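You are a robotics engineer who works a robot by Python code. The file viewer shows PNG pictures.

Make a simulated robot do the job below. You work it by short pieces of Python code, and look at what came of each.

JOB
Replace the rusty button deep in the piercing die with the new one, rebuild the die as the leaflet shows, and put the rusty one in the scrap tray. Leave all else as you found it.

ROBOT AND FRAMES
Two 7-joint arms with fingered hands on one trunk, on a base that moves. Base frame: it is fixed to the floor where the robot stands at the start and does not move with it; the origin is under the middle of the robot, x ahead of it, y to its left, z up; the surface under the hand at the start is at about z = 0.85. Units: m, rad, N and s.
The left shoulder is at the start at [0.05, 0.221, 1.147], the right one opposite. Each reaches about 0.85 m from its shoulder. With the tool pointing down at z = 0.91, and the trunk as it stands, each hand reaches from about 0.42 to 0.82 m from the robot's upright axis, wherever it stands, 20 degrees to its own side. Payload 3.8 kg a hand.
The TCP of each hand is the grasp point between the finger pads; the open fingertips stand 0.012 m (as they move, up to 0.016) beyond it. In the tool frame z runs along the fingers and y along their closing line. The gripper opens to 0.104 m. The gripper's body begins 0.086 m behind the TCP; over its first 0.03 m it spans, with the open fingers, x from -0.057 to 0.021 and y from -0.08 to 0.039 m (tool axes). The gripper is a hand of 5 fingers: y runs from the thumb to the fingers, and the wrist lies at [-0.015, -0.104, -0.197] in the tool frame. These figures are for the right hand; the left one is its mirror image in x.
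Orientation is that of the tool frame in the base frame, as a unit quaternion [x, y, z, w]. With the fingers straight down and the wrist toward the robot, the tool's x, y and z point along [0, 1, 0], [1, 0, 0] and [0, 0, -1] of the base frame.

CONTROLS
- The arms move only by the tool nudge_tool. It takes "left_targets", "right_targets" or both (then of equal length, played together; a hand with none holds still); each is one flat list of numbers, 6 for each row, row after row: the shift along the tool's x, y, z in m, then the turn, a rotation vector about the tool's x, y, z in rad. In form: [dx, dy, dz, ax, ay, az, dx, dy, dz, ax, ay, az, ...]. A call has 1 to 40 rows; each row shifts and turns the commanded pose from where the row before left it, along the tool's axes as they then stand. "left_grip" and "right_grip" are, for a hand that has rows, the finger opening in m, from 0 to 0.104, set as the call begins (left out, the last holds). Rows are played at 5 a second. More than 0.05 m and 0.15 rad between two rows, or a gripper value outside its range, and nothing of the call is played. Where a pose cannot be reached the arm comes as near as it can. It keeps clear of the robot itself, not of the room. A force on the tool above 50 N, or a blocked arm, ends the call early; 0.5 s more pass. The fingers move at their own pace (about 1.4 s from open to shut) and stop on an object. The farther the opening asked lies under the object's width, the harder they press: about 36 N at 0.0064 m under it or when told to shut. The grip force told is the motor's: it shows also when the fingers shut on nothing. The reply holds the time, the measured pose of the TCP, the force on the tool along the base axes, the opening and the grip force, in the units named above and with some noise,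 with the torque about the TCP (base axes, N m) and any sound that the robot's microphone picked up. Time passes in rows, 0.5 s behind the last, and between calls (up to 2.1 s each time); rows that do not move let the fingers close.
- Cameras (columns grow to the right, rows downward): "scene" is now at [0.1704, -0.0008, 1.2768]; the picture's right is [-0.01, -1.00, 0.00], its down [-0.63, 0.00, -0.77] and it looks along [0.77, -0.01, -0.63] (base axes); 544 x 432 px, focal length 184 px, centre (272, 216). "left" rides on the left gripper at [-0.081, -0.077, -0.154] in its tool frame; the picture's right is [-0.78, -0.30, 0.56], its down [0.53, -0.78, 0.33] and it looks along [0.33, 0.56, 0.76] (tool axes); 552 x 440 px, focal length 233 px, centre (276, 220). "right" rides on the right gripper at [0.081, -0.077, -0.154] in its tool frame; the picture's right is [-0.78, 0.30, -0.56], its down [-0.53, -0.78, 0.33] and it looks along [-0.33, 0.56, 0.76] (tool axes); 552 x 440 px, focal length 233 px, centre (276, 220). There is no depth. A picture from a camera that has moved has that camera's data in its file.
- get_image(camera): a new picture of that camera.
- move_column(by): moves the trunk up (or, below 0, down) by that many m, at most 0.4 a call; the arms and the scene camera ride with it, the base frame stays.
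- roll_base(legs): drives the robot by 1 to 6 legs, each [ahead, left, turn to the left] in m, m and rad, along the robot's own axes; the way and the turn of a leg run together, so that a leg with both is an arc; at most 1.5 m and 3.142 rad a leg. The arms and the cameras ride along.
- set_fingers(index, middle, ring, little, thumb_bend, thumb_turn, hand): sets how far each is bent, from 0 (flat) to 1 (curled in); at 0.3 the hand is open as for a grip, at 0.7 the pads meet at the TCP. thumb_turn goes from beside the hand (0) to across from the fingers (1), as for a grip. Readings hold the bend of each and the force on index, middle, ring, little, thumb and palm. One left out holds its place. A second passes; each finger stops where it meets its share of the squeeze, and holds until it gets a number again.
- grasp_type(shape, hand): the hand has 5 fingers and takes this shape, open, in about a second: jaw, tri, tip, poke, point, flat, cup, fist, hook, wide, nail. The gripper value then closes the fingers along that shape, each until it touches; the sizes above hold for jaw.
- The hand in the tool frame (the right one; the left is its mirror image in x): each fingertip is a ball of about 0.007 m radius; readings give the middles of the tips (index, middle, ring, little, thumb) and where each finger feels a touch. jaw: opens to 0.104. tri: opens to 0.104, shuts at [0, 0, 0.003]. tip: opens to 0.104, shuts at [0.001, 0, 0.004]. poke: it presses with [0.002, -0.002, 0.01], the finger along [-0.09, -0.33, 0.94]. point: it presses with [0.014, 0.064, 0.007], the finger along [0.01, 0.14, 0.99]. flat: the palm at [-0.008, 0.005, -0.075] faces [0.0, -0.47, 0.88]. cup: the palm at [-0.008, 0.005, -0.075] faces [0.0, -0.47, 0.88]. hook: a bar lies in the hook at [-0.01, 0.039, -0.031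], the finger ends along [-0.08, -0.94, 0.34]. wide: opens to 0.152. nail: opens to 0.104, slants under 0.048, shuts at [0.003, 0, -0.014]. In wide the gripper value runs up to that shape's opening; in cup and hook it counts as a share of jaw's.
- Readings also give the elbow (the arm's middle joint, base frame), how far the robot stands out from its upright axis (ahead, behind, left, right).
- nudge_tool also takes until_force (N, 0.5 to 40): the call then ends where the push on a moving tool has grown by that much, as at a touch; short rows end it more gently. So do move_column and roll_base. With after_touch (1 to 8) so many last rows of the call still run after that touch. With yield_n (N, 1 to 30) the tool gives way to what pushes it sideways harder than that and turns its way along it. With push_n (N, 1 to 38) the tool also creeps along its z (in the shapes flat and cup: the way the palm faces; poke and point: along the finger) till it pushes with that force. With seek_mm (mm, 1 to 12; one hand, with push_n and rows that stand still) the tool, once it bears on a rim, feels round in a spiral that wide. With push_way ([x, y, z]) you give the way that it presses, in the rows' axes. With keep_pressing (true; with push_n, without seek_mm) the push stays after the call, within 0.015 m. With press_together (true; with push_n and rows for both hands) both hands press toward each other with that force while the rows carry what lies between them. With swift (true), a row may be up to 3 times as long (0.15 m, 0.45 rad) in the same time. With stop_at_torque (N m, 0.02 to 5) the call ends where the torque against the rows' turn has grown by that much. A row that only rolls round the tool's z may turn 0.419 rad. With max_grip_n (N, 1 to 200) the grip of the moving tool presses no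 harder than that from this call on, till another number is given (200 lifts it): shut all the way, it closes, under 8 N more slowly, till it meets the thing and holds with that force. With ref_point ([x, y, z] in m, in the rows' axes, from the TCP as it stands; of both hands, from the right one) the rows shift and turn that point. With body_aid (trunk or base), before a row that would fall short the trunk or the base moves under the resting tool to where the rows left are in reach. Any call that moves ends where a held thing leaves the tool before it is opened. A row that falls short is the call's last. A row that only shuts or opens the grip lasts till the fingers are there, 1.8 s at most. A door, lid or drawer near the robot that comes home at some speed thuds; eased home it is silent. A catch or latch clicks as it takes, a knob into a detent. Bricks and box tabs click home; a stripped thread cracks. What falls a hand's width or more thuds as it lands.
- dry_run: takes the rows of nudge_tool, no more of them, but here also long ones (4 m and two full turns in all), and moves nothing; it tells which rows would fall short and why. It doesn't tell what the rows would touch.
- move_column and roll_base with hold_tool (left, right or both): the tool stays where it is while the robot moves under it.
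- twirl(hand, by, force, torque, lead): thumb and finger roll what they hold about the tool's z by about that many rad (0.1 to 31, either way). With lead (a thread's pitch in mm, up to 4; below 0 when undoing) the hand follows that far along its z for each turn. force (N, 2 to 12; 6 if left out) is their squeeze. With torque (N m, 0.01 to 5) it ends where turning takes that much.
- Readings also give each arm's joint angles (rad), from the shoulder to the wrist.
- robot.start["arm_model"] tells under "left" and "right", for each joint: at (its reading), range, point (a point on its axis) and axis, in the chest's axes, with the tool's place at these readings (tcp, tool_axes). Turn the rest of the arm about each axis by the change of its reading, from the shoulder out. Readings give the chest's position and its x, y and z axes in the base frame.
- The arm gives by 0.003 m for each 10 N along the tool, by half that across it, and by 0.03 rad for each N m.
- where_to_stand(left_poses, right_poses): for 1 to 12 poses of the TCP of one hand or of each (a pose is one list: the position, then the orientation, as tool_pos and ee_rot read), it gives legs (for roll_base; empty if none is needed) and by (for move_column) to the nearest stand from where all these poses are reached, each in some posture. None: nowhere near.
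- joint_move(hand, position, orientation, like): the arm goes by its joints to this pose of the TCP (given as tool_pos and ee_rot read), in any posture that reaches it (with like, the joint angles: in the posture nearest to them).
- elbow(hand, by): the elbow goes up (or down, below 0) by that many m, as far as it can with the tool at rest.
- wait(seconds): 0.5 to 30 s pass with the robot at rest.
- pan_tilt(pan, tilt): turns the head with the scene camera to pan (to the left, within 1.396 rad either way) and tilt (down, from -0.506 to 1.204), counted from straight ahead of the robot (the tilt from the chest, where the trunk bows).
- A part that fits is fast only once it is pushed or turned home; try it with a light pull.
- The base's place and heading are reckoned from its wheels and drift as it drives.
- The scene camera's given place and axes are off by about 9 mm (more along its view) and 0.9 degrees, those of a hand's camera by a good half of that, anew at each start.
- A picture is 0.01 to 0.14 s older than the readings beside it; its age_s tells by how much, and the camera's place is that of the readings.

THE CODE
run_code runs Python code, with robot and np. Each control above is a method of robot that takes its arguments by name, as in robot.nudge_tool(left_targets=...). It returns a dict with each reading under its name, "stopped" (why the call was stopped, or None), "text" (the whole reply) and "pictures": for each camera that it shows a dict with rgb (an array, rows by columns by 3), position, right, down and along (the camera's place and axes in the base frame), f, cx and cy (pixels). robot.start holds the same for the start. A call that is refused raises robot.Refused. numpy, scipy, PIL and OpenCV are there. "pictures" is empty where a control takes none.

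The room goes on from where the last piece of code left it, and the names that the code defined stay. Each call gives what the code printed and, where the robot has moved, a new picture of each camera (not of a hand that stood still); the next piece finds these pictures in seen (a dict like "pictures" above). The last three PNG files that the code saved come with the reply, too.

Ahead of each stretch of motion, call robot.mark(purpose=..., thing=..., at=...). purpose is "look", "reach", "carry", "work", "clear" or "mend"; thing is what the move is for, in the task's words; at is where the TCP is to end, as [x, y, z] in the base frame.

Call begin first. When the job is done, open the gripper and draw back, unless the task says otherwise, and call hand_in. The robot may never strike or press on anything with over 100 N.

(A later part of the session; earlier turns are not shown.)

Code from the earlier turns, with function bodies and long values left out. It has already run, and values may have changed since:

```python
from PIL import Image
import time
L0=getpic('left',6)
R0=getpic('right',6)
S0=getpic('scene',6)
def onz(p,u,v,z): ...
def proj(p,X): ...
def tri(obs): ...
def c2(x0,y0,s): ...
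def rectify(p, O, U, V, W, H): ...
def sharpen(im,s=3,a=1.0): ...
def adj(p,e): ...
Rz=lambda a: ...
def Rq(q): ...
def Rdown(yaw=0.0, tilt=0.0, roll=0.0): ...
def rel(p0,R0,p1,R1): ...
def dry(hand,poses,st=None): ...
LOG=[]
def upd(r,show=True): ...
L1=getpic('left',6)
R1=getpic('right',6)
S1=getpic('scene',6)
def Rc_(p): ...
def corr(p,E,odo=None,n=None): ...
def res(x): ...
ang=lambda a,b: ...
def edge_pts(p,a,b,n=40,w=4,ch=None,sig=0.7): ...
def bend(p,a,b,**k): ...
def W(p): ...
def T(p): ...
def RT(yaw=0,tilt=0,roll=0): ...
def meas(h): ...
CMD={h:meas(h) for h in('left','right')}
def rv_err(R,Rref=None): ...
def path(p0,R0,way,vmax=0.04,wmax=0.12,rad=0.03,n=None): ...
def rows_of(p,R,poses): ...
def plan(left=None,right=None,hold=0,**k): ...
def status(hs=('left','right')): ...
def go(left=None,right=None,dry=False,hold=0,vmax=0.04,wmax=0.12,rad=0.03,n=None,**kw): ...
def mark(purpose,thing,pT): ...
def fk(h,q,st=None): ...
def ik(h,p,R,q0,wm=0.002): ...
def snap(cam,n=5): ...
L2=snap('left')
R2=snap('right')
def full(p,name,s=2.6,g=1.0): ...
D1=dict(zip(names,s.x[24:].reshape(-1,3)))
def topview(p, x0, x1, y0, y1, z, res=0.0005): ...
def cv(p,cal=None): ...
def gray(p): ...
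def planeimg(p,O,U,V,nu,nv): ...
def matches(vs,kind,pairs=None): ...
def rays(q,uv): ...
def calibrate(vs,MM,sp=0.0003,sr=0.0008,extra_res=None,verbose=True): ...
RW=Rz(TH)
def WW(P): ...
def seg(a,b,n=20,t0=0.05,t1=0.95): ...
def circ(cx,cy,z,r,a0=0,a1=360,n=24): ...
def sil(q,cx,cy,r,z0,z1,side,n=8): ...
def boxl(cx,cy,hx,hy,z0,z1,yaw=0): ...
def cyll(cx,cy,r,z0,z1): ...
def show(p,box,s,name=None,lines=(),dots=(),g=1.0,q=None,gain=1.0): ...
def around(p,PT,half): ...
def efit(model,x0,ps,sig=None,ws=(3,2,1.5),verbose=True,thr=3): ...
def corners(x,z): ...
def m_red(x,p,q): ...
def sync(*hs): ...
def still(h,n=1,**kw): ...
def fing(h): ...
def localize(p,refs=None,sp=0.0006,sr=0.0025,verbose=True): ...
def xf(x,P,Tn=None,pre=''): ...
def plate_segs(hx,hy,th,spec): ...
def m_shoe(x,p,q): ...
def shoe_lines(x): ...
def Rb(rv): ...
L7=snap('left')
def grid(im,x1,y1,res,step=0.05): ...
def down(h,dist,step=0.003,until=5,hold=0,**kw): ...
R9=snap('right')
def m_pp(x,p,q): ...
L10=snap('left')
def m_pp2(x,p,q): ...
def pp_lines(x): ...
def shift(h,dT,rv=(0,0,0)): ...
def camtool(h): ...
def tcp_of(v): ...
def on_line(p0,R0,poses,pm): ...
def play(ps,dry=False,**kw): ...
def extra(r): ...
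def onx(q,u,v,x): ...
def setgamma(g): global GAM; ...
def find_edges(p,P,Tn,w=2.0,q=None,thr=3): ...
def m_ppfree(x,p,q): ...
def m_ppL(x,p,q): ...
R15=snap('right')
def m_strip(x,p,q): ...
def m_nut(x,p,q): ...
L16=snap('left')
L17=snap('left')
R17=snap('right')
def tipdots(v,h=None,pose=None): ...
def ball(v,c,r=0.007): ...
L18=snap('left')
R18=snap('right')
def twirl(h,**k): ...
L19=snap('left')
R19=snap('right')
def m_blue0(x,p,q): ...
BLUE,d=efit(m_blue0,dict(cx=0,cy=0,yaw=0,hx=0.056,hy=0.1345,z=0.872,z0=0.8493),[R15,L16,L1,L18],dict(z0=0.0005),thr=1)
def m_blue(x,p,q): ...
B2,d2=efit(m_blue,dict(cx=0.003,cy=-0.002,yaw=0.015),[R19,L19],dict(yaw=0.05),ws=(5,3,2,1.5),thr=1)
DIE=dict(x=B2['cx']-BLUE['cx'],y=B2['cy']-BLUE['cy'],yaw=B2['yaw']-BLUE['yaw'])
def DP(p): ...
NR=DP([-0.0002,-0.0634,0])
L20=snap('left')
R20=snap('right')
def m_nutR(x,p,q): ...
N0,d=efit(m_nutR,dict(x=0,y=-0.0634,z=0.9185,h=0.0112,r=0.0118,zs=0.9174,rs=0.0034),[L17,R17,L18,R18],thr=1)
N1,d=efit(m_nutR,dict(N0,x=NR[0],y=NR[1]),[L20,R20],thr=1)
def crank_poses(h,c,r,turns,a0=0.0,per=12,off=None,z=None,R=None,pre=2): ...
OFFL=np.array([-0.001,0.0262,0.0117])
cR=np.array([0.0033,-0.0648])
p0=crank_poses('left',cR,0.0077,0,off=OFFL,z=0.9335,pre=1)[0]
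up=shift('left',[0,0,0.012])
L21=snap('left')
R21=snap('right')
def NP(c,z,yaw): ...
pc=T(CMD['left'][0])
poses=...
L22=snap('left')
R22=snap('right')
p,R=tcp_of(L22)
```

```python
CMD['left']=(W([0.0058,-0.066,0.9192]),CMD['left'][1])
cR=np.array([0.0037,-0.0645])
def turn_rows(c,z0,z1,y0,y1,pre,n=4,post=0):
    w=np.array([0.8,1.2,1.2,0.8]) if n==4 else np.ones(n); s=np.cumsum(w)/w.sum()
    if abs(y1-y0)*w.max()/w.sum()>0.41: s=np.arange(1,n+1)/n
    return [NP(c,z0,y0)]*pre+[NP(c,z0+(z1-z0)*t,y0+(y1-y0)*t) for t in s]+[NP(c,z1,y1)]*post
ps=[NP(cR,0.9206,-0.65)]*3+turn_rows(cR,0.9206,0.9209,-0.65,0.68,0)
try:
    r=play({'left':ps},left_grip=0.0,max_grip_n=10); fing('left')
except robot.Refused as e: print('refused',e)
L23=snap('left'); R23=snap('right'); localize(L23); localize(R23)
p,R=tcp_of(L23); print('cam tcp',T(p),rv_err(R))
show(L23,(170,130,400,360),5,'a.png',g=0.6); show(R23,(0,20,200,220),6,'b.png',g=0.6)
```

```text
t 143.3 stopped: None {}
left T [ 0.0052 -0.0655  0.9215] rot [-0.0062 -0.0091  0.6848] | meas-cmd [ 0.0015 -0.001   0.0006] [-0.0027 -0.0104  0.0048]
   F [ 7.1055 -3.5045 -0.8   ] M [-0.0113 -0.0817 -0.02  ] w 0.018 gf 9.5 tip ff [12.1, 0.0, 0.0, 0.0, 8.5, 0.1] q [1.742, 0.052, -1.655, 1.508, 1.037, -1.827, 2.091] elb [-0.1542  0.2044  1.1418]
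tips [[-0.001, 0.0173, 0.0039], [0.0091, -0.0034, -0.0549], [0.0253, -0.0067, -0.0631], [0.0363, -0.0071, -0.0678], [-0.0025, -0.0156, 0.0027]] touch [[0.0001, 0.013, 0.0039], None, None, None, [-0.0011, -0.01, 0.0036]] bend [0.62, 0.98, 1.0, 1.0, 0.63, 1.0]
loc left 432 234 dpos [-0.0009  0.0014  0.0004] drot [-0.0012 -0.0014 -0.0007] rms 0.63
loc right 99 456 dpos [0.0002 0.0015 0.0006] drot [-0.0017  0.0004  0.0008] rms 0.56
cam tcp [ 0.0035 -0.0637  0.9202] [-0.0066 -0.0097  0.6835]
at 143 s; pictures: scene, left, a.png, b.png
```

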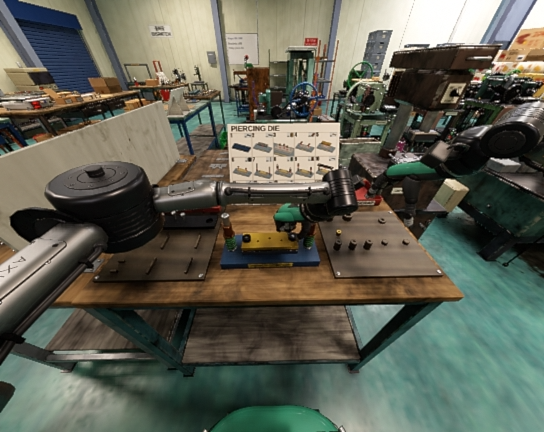

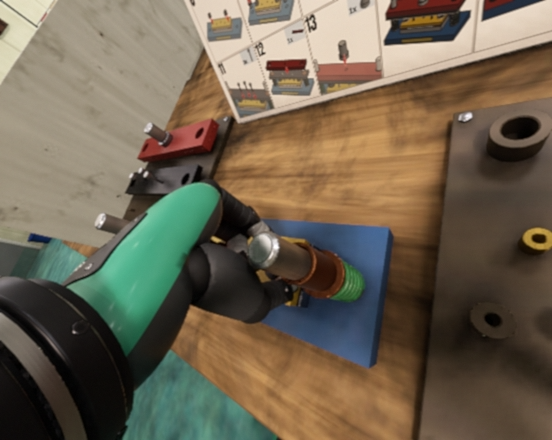

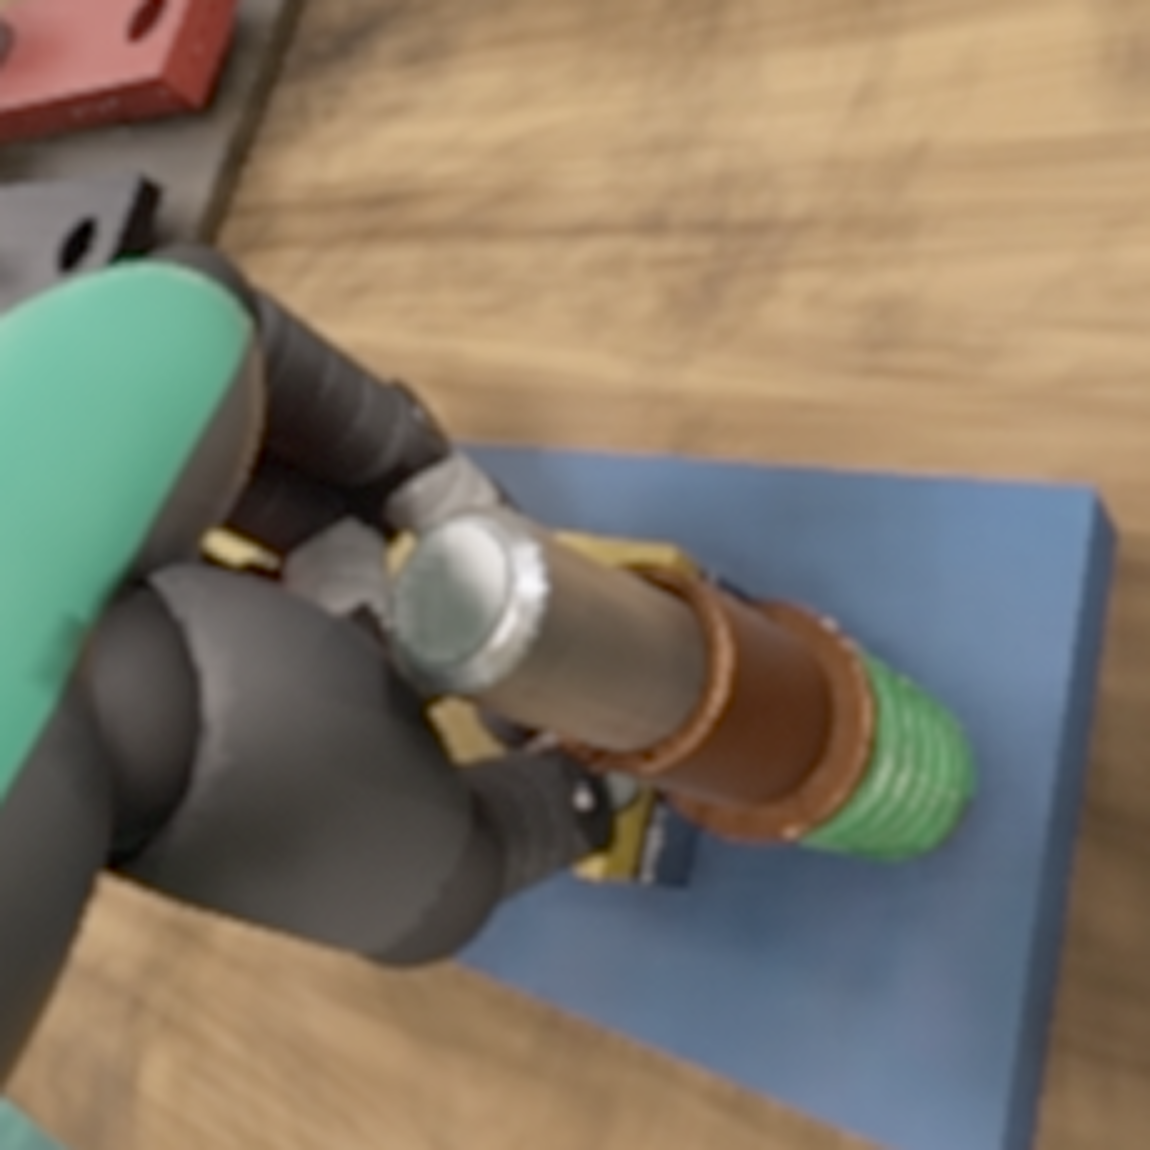

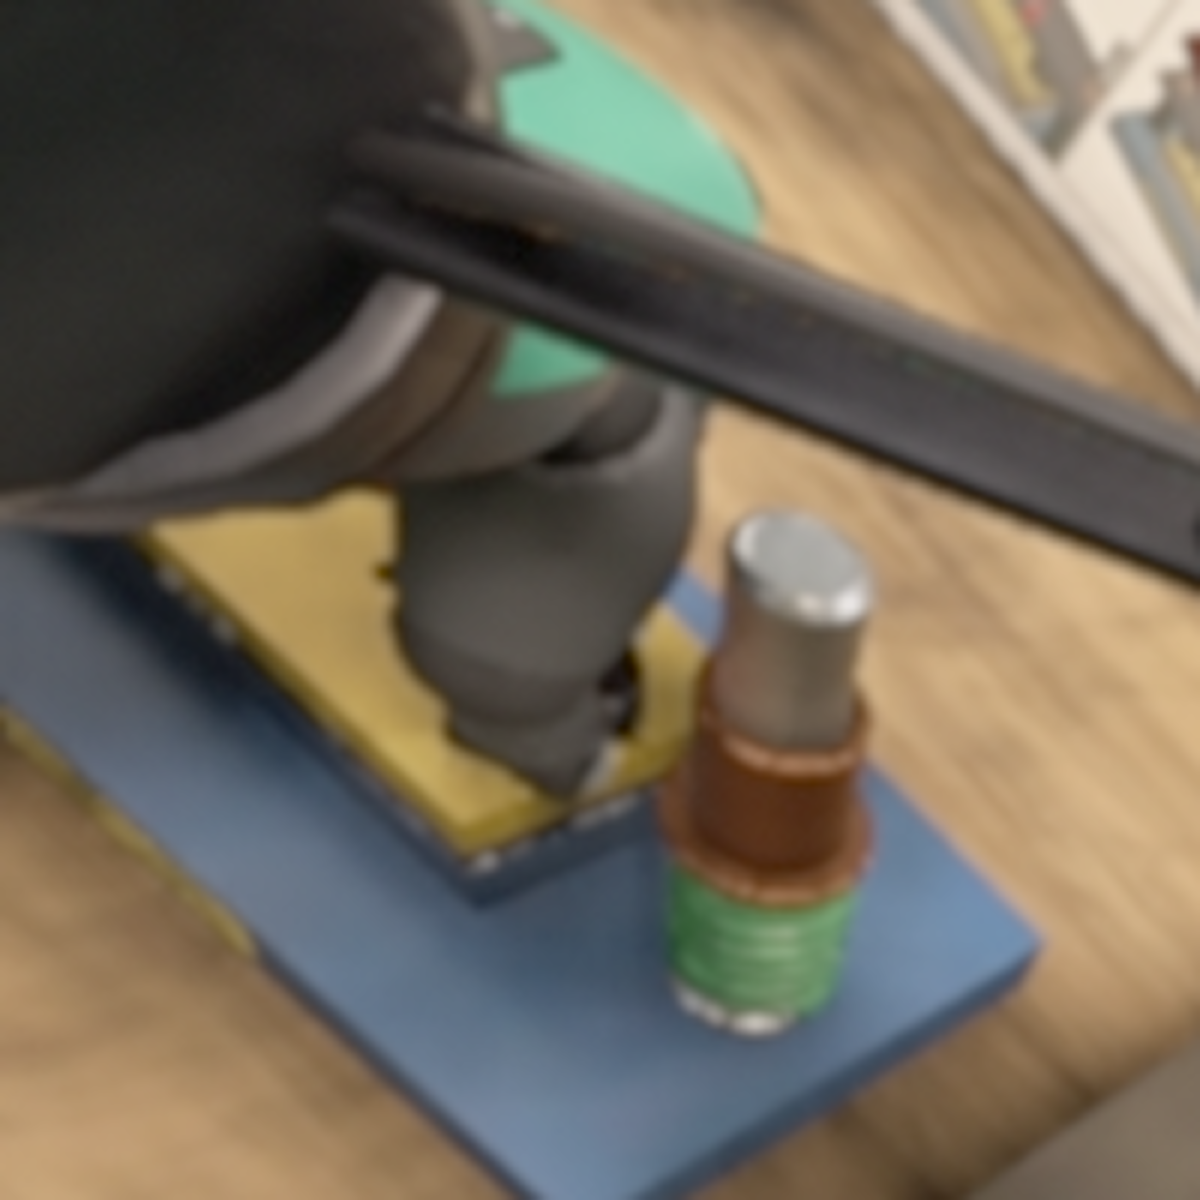

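```python
t=time.time()
vs=[S0,L0,R0,S1,L1,R1,L2,R2,L7,L10,L16,L18,L19,L20,L22,L23,R9,R15]
keep={id(v) for v in (L1,L2,R1,R2,L16,L19,L23,L0)}
pf=lambda a,b:(id(a) in keep or id(b) in keep)
MM=matches(vs,'table',pf)+matches(vs,'leaf',pf); print(len(MM),time.time()-t)
D1.update(calibrate(vs,MM,sp=0.0006,sr=0.001)); print(time.time()-t)
for k in('shank top','postL top','postR top','red FL','red FR','new'): print(k,T(D1[k]))
```

```text
15449 17.857643365859985
n 15449 rms 0.33622308243273913 0.6636181497605422 prior 75.6401381159422 136
[[-0.0046  0.0025 -0.0267  0.0021  0.0051  0.0091]
 [-0.0003 -0.002  -0.0026  0.0064 -0.0034 -0.0006]
 [-0.0032 -0.0056 -0.0028 -0.001  -0.0005  0.0027]] 
sd [[0.0009 0.0015 0.0016 0.0008 0.0013 0.0012]
 [0.0011 0.0007 0.0015 0.0009 0.0006 0.0011]
 [0.0011 0.0007 0.0016 0.0009 0.0007 0.0012]] 
fs [-0.0008  0.0003  0.    ] zt 0.8497383259477238 0.0018798079003819633
[[-0.0004  0.0004  0.0001  0.0002 -0.0003 -0.0003]
 [ 0.0004 -0.0007 -0.0001 -0.0004  0.0004  0.0008]
 [-0.      0.0003  0.     -0.      0.0009  0.0001]
 [ 0.0005 -0.0002 -0.0001 -0.0003  0.0002  0.0002]
 [-0.0002 -0.0014 -0.0008  0.0009  0.0003 -0.0007]
 [-0.0005  0.     -0.0002 -0.0001 -0.0003  0.0003]
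 [-0.0003  0.0001  0.0005  0.0011  0.0002 -0.0001]
 [ 0.0002 -0.0001 -0.0004 -0.0004 -0.0001  0.0002]
 [ 0.0002 -0.0006 -0.0012 -0.     -0.0014 -0.0008]
 [ 0.0006  0.0006 -0.0001  0.001  -0.0009  0.0006]
 [ 0.0002 -0.0005 -0.001  -0.     -0.     -0.0002]
 [-0.0011  0.0006  0.0009  0.0003  0.0007  0.0004]
 [-0.0007 -0.0003  0.0008 -0.0005 -0.0003  0.0003]
 [ 0.0001  0.0004 -0.0003  0.0002  0.001  -0.0007]
 [ 0.0004  0.0006  0.0006 -0.0011  0.0002  0.001 ]
 [ 0.0002  0.0005  0.0006 -0.0009 -0.001  -0.0008]
 [ 0.0003  0.0001  0.0008  0.0001 -0.0008  0.0001]
 [ 0.0002  0.0001 -0.0002  0.0009  0.0005 -0.0008]]
52.29255390167236
shank top [0.002  0.0021 1.0084]
postL top [0.0016 0.1105 0.9974]
postR top [ 0.0014 -0.1072  0.9977]
red FL [-0.0256  0.1316  0.9631]
red FR [-0.0253 -0.1289  0.9632]
new [ 0.061  -0.217   0.8776]
at 143 s; pictures: none, as the robot has not moved
```

```python
REF=[L1,L2,R1,R2,L16,L23]
for v in (L17,R17,R18,R19,R20,R22,R23): localize(v,verbose=False)
BLUE,d=efit(m_blue0,dict(BLUE,cx=0.0017,cy=0.0017),[R15,L16,L1,L18],dict(z0=0.0005),thr=1)
def m_blue(x,p,q):
    x=dict(BLUE,**x); FL,FR,BR,BL=corners(x,x['z']); fl,fr,br,bl=corners(x,x['z0'])
    if p['cam']=='right': return [seg(FR,BR,15),seg(BR,BL,6,.02,.18),seg(fr,br,10),seg(fl,fr,10,.78,.98)]
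    if p is L19: return [seg(FR,BR,15),seg(BR,BL,30,.02,.95),seg(FL,FR,8,.88,.98)]
    if p is L23: return [seg(FR,BR,15),seg(BR,BL,20,.02,.4),seg(FL,FR,12,.7,.98)]
    return [seg(FR,BR,15),seg(BR,BL,5,.02,.1),seg(fl,fr,8,.76,.98),seg(fl,fr,8,.02,.22)]
for vv in([R19,L19],[L20,R20],[L22,R22],[L23,R23]): B2,d2=efit(m_blue,dict(cx=0.0046,cy=0.001,yaw=0.015),vv,dict(yaw=0.05),ws=(4,3,2,1.5),thr=1)
N0,d=efit(m_nutR,dict(x=0.0015,y=-0.062,z=0.9185,h=0.0112,r=0.0118,zs=0.9174,rs=0.0034),[L17,R17,L18,R18,L16,R15],thr=1)
N1,d=efit(m_nutR,dict(N0,x=0.0054,y=-0.063),[L20,R20,L22,R22],dict(zs=0.0001,h=0.0001,r=0.0001),thr=1)
```

```text
edges [(37, 47), (61, 61), (37, 38), (36, 36)] med px 0.1 {'cx': (0.00225, 8e-05), 'cy': (0.00183, 4e-05), 'yaw': (-0.00127, 0.00052), 'hx': (0.05347, 8e-05), 'hy': (0.13425, 5e-05), 'z': (0.87459, 0.00022), 'z0': (0.85111, 0.00035)}
edges [(31, 41), (45, 53)] med px 0.09 {'cx': (0.00554, 7e-05), 'cy': (0.00082, 5e-05), 'yaw': (0.01733, 0.00076)}
edges [(35, 36), (34, 41)] med px 0.15 {'cx': (0.00549, 7e-05), 'cy': (0.00079, 6e-05), 'yaw': (0.01823, 0.00066)}
edges [(13, 36), (31, 41)] med px 0.1 {'cx': (0.00488, 0.00033), 'cy': (0.00073, 7e-05), 'yaw': (0.01798, 0.00244)}
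edges [(35, 47), (31, 41)] med px 0.1 {'cx': (0.00512, 0.00014), 'cy': (0.0008, 5e-05), 'yaw': (0.01705, 0.00138)}
edges [(38, 38), (38, 38), (38, 38), (38, 38), (38, 38), (38, 38)] med px 0.1 {'x': (0.0012, 0.00012), 'y': (-0.06207, 0.00016), 'z': (0.91947, 0.00034), 'h': (0.01117, 0.00037), 'r': (0.01182, 0.0001), 'zs': (0.91827, 0.00029), 'rs': (0.00334, 4e-05)}
edges [(38, 38), (38, 38), (37, 38), (38, 38)] med px 0.1 {'x': (0.00515, 7e-05), 'y': (-0.06294, 6e-05), 'z': (0.92005, 0.00014), 'h': (0.01118, 9e-05), 'r': (0.01185, 4e-05), 'zs': (0.91821, 9e-05), 'rs': (0.00324, 5e-05)}
at 143 s; pictures: none, as the robot has not moved
```

```python
def quiet(ps,**kw):
    import io,contextlib
    with contextlib.redirect_stdout(io.StringIO()): r=play(ps,**kw)
    return r
def FT(h,r=None):
    r=r or LOG[-1]; return RW.T@np.array(r.get(h+'_mean force',r[h+'_force']))
PITCH=0.00125
class Nut:
    def __init__(s,h,c,top,sgn,lo=-0.68,hi=0.68,zmin=0.9212,dz=-0.002,grip=10,gap=0.031):
        s.h,s.c,s.c0,s.top,s.sgn,s.lo,s.hi,s.zmin,s.dz,s.grip,s.gap=h,np.array(c,float),np.array(c,float),top,sgn,lo,hi,zmin,dz,grip,gap; s.n=0
    def z(s): return max(s.zmin,s.top+s.dz)
    def ends(s): return (s.lo,s.hi) if s.sgn>0 else (s.hi,s.lo)
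    def back(s,y1=None):
        a,b=s.ends(); pT=T(CMD[s.h][0]); y0=rv_err(CMD[s.h][1])[2]; a=a if y1 is None else y1
        ps=[CMD[s.h]]+[NP(pT[:2]+(s.c-pT[:2])*t,pT[2]+(s.z()-pT[2])*t,y0+(a-y0)*t) for t in(0.21,0.5,0.79,1)]
        return quiet({s.h:ps},**{s.h+'_grip':s.gap})
    def drive(s,tail=(),adapt=True,**kw):
        a,b=s.ends(); z0=T(CMD[s.h][0])[2]; rise=(b-a)*PITCH/2/np.pi
        ps=[CMD[s.h]]*2+[NP(s.c,z0+rise*t,a+(b-a)*t) for t in(0.21,0.5,0.79,1)]+[NP(s.c,z0+rise+d,b) for d in tail]
        r=quiet({s.h:ps},**{s.h+'_grip':0.0},max_grip_n=s.grip,**kw); s.top+=rise; s.n+=1
        Fv=FT(s.h); M=RW.T@np.array(r[s.h+'_wrist_torque']); tc=r.get(s.h+'_touch') or [None]*5
        print(s.n,'F',Fv.round(1),'Mz',round(M[2],2),'c',s.c.round(4),'z',round(T(meas(s.h)[0])[2],4),'top',round(s.top,4),'ff',r[s.h+'_finger forces'][0],r[s.h+'_finger forces'][4],tc[0],tc[4],r['stopped'] or '',{k:v for k,v in r.items() if 'sound' in k or 'heard' in k})
        if adapt and not r['stopped']:
            D=abs(b-a); e=(Rz(s.sgn*(np.pi-D)/2)@Fv)[:2]/(3000*2*np.sin(D/2)); s.c=s.c0+np.clip(s.c+0.4*e-s.c0,-0.003,0.003)
        return r,Fv
nR=Nut('left',[0.0050,-0.0633],0.9203,+1)
for i in range(12):
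    r=nR.back()
    if r['stopped']: print(r['stopped']); break
    r,Fv=nR.drive()
    if r['stopped'] or np.linalg.norm(Fv)>14: break
r=nR.back(); status(['left'])
L24=snap('left'); R24=snap('right'); localize(L24); localize(R24)
def m_nut2(x,p,q):
    x=dict(dict(h=0.01118,r=0.01185),**x)
    o=T(q['position']); a=np.degrees(np.arctan2(o[1]-x['y'],o[0]-x['x']))
    return [circ(x['x'],x['y'],x['z'],x['r'],a+110,a+250,16),circ(x['x'],x['y'],x['z']-x['h'],x['r'],a-55,a+55,14)]
N2,d=efit(m_nut2,dict(x=0.0052,y=-0.063,z=nR.top),[L24,R24],dict(x=0.0003,y=0.0003),thr=1)
Ls=cyll(N2['x'],N2['y'],0.01185,N2['z']-0.0112,N2['z'])
Image.fromarray(np.hstack([show(v,around(v,[0.005,-0.063,0.915],28),12,None,Ls,dd,g=0.5) for v,dd in zip((L24,R24),d)])).save('a.png')
```

```text
1 F [ 3.7 -3.6  0.3] Mz -0.05 c [ 0.005  -0.0633] z 0.921 top 0.9206 ff 9.7 8.6 [0.0006, 0.0129, 0.0035] [-0.0012, -0.0109, 0.0025]  {}
2 F [ 3.5 -0.4 -0.7] Mz 0.0 c [ 0.0055 -0.0632] z 0.9205 top 0.9208 ff 10.4 7.9 [-0.0004, 0.0112, 0.0042] [0.0012, -0.0109, 0.0024]  {}
3 F [ 4.8 -2.6  0.4] Mz -0.04 c [ 0.0058 -0.063 ] z 0.9223 top 0.9211 ff 9.5 7.2 [-0.0013, 0.0124, 0.0045] [-0.0006, -0.0095, 0.0017]  {}
4 F [ 2.1 -0.5  0.1] Mz -0.02 c [ 0.0063 -0.0628] z 0.9217 top 0.9214 ff 10.8 9.2 [-0.0002, 0.0122, 0.0049] [-0.0008, -0.0118, 0.0031]  {}
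5 F [ 1.5 -0.9 -0.5] Mz 0.0 c [ 0.0065 -0.0626] z 0.921 top 0.9217 ff 8.3 8.8 [-0.0006, 0.0124, 0.0041] [0.0021, -0.0108, 0.0032]  {}
6 F [ 2.2  0.5 -0.4] Mz -0.01 c [ 0.0067 -0.0626] z 0.9217 top 0.9219 ff 10.7 8.3 [-0.0001, 0.0109, 0.0045] [-0.0003, -0.0109, 0.0021]  {}
7 F [ 0.8  0.4 -1. ] Mz 0.02 c [ 0.0068 -0.0623] z 0.9197 top 0.9222 ff 8.6 7.9 [0.0004, 0.0105, 0.0035] [-0.002, -0.0116, 0.0024]  {}
8 F [ 0.5 -0.2  1.1] Mz -0.04 c [ 0.0068 -0.0622] z 0.9216 top 0.9225 ff 8.0 7.7 [-0.0016, 0.0105, 0.0041] [0.0009, -0.0127, 0.0026]  {}
9 F [0.8 0.4 0.1] Mz -0.03 c [ 0.0069 -0.0622] z 0.9213 top 0.9227 ff 9.2 8.7 [-0.0006, 0.0119, 0.0041] [0.0, -0.0116, 0.0031]  {}
10 F [1.9 0.2 0. ] Mz -0.04 c [ 0.0069 -0.0621] z 0.9216 top 0.923 ff 7.6 6.0 [0.0008, 0.0106, 0.0038] [-0.0014, -0.0112, 0.0035]  {}
11 F [0.5 1.4 1.7] Mz -0.02 c [ 0.007 -0.062] z 0.9214 top 0.9233 ff 9.0 7.3 [-0.0012, 0.0112, 0.0036] [0.001, -0.0117, 0.0016]  {}
12 F [1.5 1.5 0.6] Mz -0.03 c [ 0.0069 -0.0618] z 0.9212 top 0.9235 ff 10.5 8.4 [-0.0004, 0.0098, 0.0044] [0.0004, -0.0122, 0.003]  {}
left T [ 0.0052 -0.0622  0.9215] rot [-0.0017 -0.0011 -0.6762] | meas-cmd [-0.0017 -0.0006 -0.    ] [-0.0019 -0.0005  0.0038]
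   F [ 0.6505  0.2773 -0.3   ] M [ 0.0223  0.0018 -0.01  ] w 0.0341 gf 0.1 tip ff [0.0, 0.1, 0.1, 0.0, 0.0, 0.0] q [1.761, 0.48, -1.662, 1.803, 1.141, -0.995, 0.796] elb [-0.1767  0.3258  1.1434]
loc left 94 560 dpos [ 0.0007 -0.0006  0.0005] drot [0.0017 0.0002 0.0004] rms 0.56
loc right 230 651 dpos [0.0003 0.0009 0.0005] drot [-0.0002 -0.0014  0.0008] rms 0.48
edges [(29, 30), (30, 30)] med px 0.14 {'x': (0.0051, 0.00013), 'y': (-0.06285, 0.00011), 'z': (0.92325, 0.00021)}
at 206 s; pictures: scene, left, a.png
```

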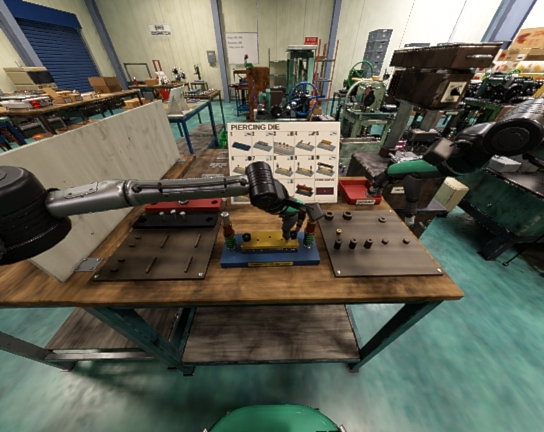

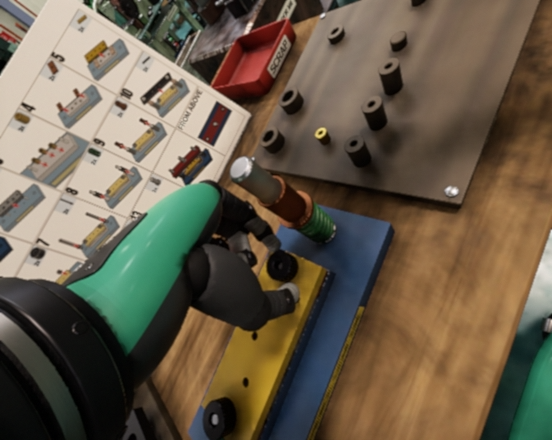

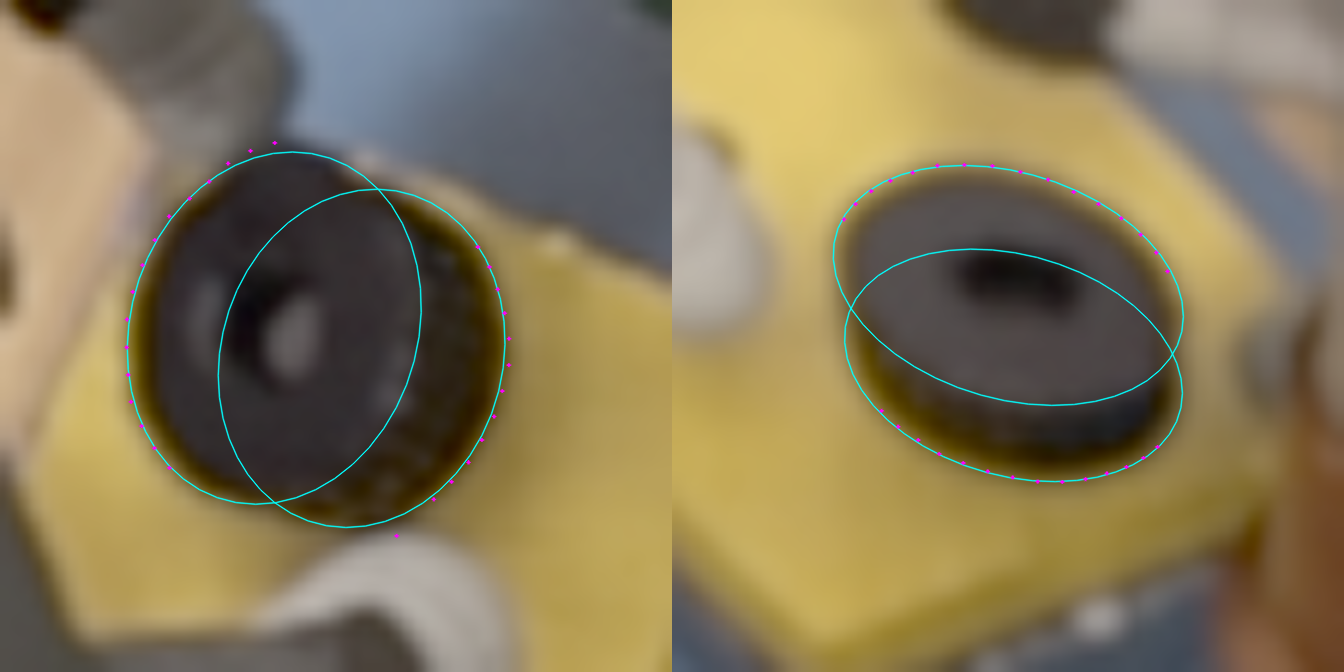

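```python
def undo(nut,nmax,test_from):
    for i in range(nmax):
        test=nut.top>=test_from
        r,Fv=nut.drive(tail=(0.002,0.002,0.002) if test else ())
        if r['stopped'] or np.linalg.norm(Fv)>14: return 'halt'
        if test and Fv[2]>-1.3: return 'free?'
        if i==nmax-1: return 'more'
        r=nut.back()
        if r['stopped']: print(r['stopped']); return 'halt'
nR.top=0.92335
print(undo(nR,25,0.9258)); status(['left'])
L25=snap('left'); R25=snap('right'); localize(L25); localize(R25)
show(L25,(170,130,400,360),5,'a.png',g=0.6); show(R25,(0,20,200,220),6,'b.png',g=0.6)
```

```text
13 F [-1.1 -1.6  0.2] Mz -0.01 c [ 0.0069 -0.0616] z 0.9219 top 0.9236 ff 7.1 8.6 [0.0008, 0.0125, 0.0027] [-0.0007, -0.0103, 0.0034]  {}
14 F [-0.7 -0.1  0.7] Mz -0.02 c [ 0.007  -0.0618] z 0.9221 top 0.9239 ff 7.3 8.0 [-0.0018, 0.0115, 0.003] [0.0029, -0.0109, 0.0031]  {}
15 F [-0.5  0.4 -0.2] Mz -0.01 c [ 0.0069 -0.0619] z 0.9227 top 0.9242 ff 8.7 8.2 [-0.0001, 0.0112, 0.0042] [-0.0005, -0.012, 0.0025]  {}
16 F [0.1 0.9 1. ] Mz 0.02 c [ 0.0069 -0.0619] z 0.9238 top 0.9244 ff 9.6 8.7 [0.0001, 0.0112, 0.0035] [-0.0007, -0.0122, 0.0023]  {}
17 F [ 0.5 -0.  -0.1] Mz -0.01 c [ 0.0068 -0.0618] z 0.9234 top 0.9247 ff 8.5 7.7 [0.0016, 0.0122, 0.0041] [-0.0022, -0.0118, 0.0019]  {}
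18 F [0.3 0.1 0.1] Mz -0.01 c [ 0.0068 -0.0618] z 0.9236 top 0.925 ff 9.1 9.2 [-0.0014, 0.0112, 0.0036] [0.0009, -0.0124, 0.0038]  {}
19 F [-0.2 -0.  -0.5] Mz 0.0 c [ 0.0068 -0.0617] z 0.9237 top 0.9252 ff 9.3 9.9 [0.0003, 0.0119, 0.0034] [0.0004, -0.0095, 0.0026]  {}
20 F [ 0.4  1.2 -0.2] Mz 0.03 c [ 0.0068 -0.0618] z 0.9243 top 0.9255 ff 9.9 8.9 [0.0004, 0.0105, 0.004] [-0.001, -0.0119, 0.0031]  {}
21 F [ 0.3 -0.7  0.5] Mz 0.03 c [ 0.0067 -0.0617] z 0.9244 top 0.9258 ff 5.7 6.3 [-0.0001, 0.0125, 0.0046] [-0.001, -0.0115, 0.0032]  {}
22 F [-0.2  0.9 -0.4] Mz -0.01 c [ 0.0068 -0.0617] z 0.9254 top 0.9261 ff 8.4 8.3 [-0.0005, 0.0121, 0.0046] [0.0007, -0.0124, 0.0021]  {}
23 F [ 0.5  0.8 -0.8] Mz 0.0 c [ 0.0067 -0.0616] z 0.9274 top 0.9263 ff 9.9 8.8 [-0.0008, 0.0096, 0.0034] [-0.0004, -0.0115, 0.0029]  {}
free?
left T [ 0.0058 -0.0608  0.9274] rot [-0.0011  0.0017  0.6829] | meas-cmd [-0.0009  0.0008  0.0011] [-0.0016  0.0012  0.0029]
   F [ 0.8733  0.2955 -0.1   ] M [ 0.0186 -0.0075  0.    ] w 0.016 gf 10.2 tip ff [9.9, 0.1, 0.0, 0.0, 8.8, 0.0] q [1.766, 0.059, -1.648, 1.51, 1.063, -1.834, 2.075] elb [-0.1546  0.2048  1.1474]
loc left 509 264 dpos [-0.0027  0.0007 -0.0001] drot [ 0.0006 -0.0004 -0.0005] rms 0.57
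loc right 145 506 dpos [-0.0004 -0.0004  0.0004] drot [-0.0008 -0.0001  0.0007] rms 0.51
at 255 s; pictures: scene, left, a.png, b.png
```

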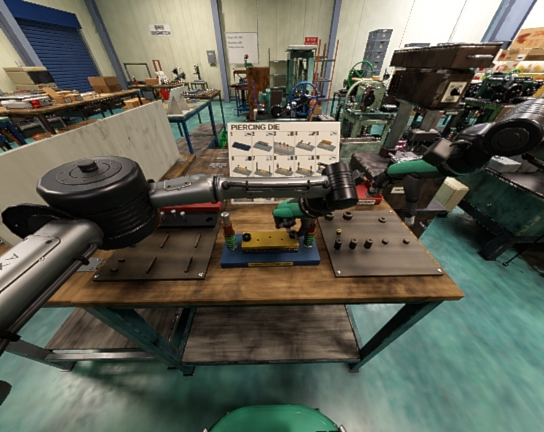

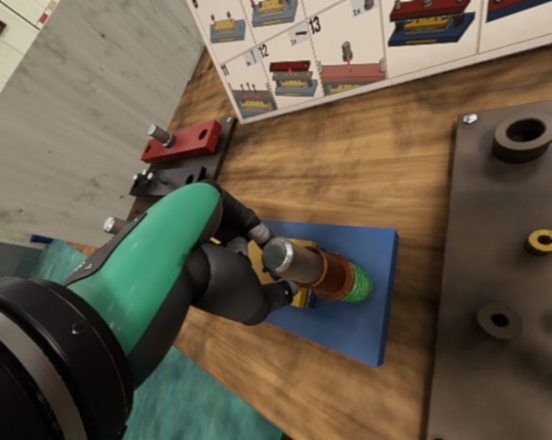

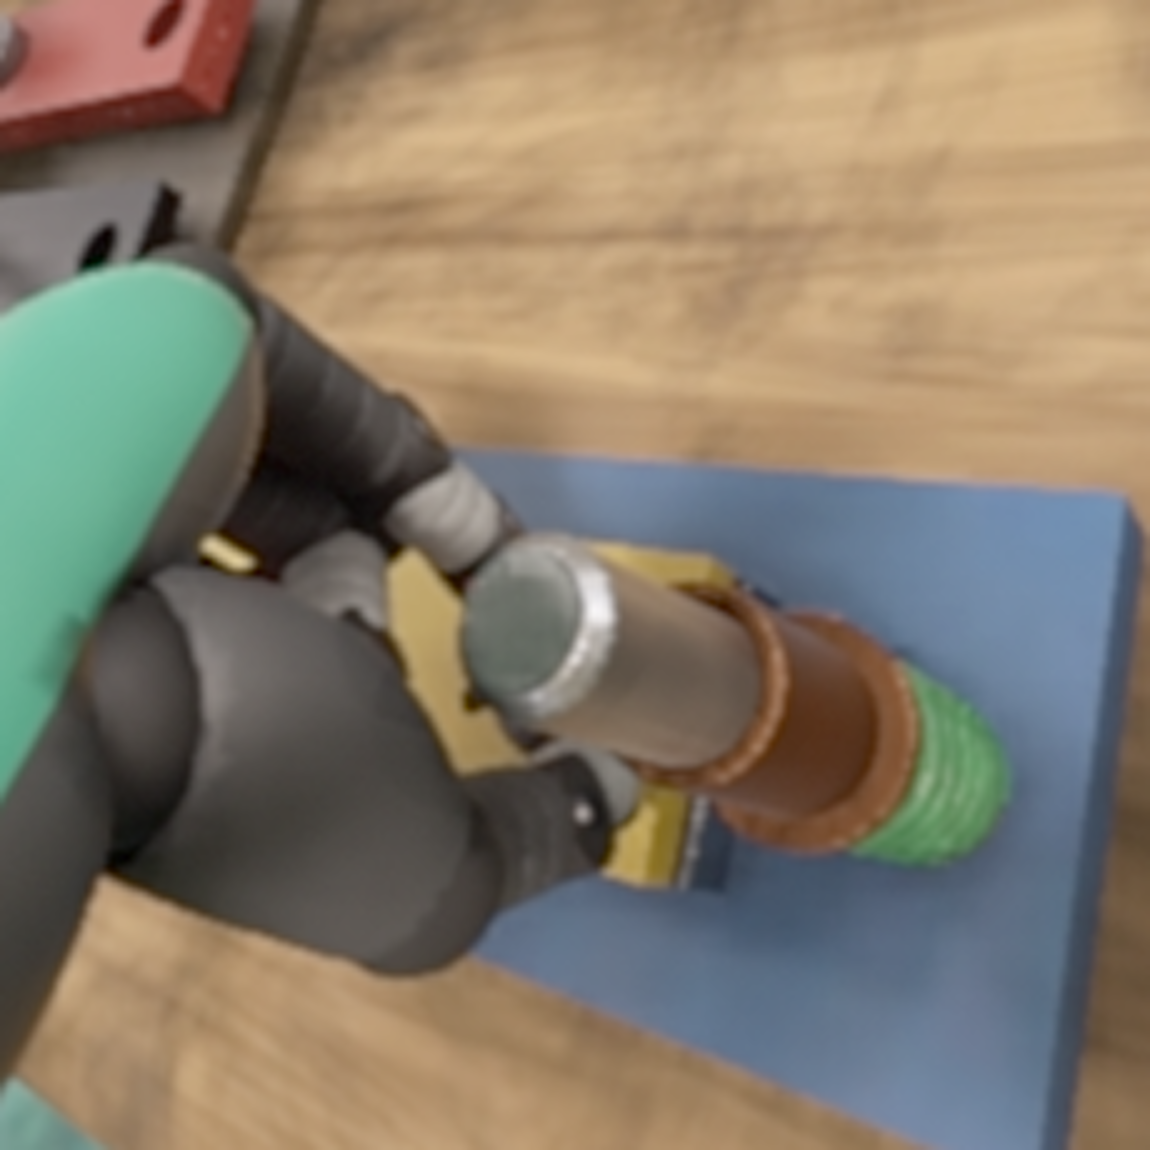

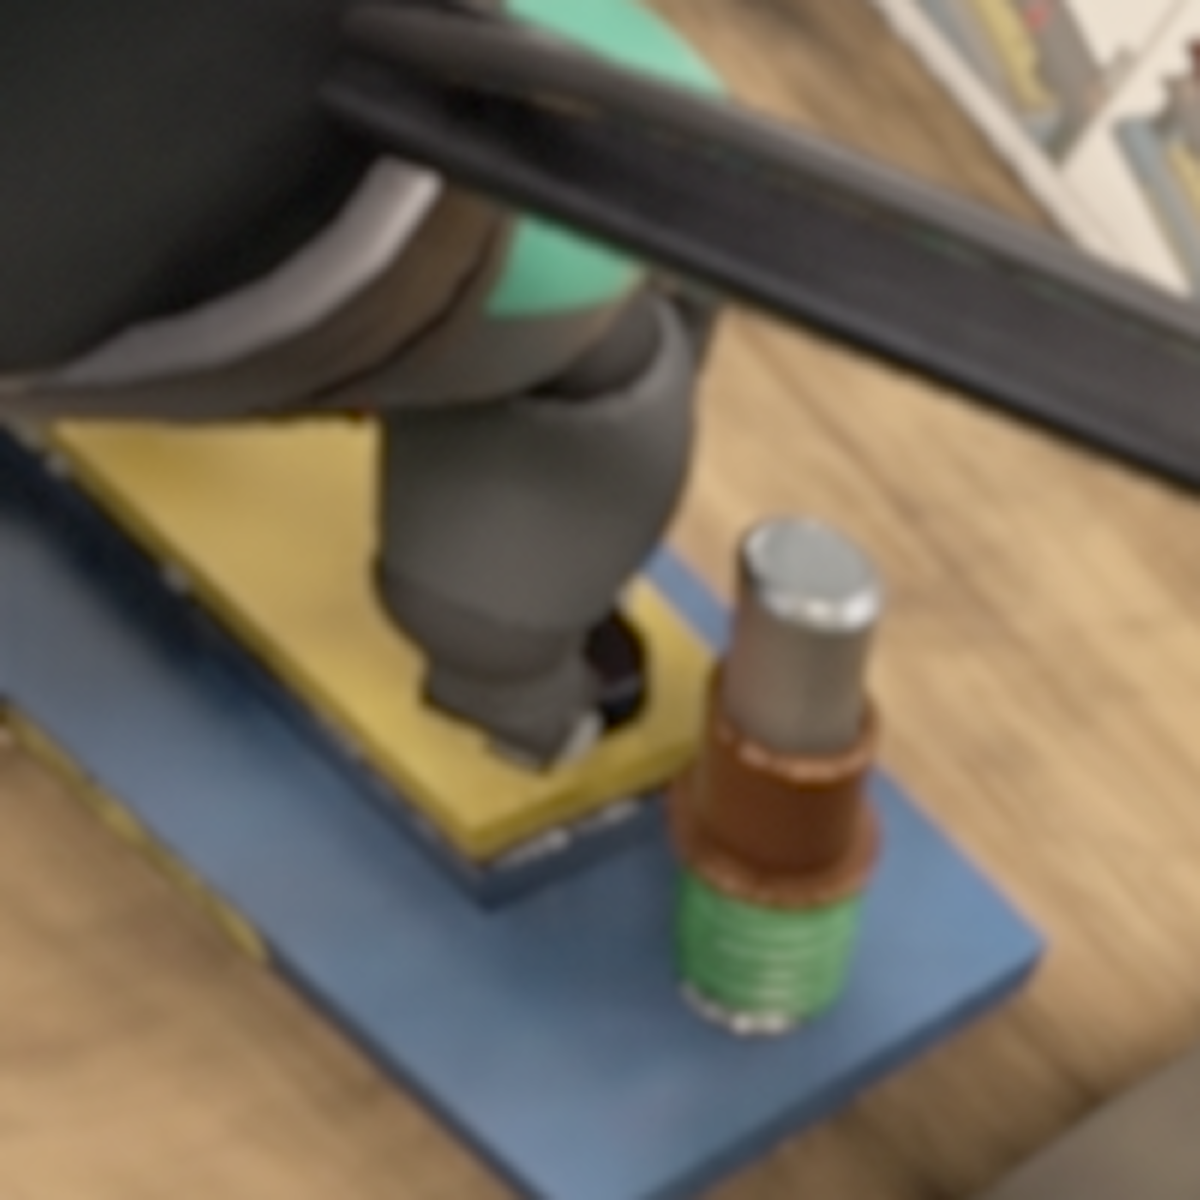

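```python
p,R=CMD['left']
r=play({'left':[(p+[0,0,z],R) for z in(0.003,0.006,0.010,0.015)]},until_force=4); fing('left')
L26=snap('left'); R26=snap('right'); localize(L26); localize(R26)
show(L26,(170,130,400,360),5,'a.png',g=0.6); show(R26,(0,20,200,220),6,'b.png',g=0.6)
```

```text
t 256.0 stopped: None {}
left T [ 0.0056 -0.0616  0.943 ] rot [-0.0011  0.0017  0.681 ] | meas-cmd [-0.0011  0.0001  0.0017] [-0.0016  0.0012  0.001 ]
   F [-0.4074  0.595  -0.9   ] M [0.0167 0.0148 0.01  ] w 0.0161 gf 9.6 tip ff [9.0, 0.0, 0.0, 0.1, 9.1, 0.1] q [1.803, 0.061, -1.639, 1.51, 1.094, -1.843, 2.065] elb [-0.1573  0.2037  1.1596]
tips [[0.0004, 0.0134, 0.0043], [0.0072, -0.003, -0.0589], [0.0244, -0.0032, -0.0667], [0.0366, -0.0059, -0.0709], [0.0001, -0.0182, 0.0032]] touch [[-0.0009, 0.0093, 0.0039], None, None, None, [0.0, -0.0126, 0.0032]] bend [0.63, 1.0, 1.0, 1.0, 0.62, 1.0]
loc left 512 323 dpos [-0.0014  0.0004 -0.0004] drot [-0.0007  0.0005 -0.0006] rms 0.6
loc right 293 332 dpos [-0.0002 -0.0004  0.0003] drot [-0.0008  0.0001  0.0006] rms 0.52
at 256 s; pictures: scene, left, a.png, b.png
```

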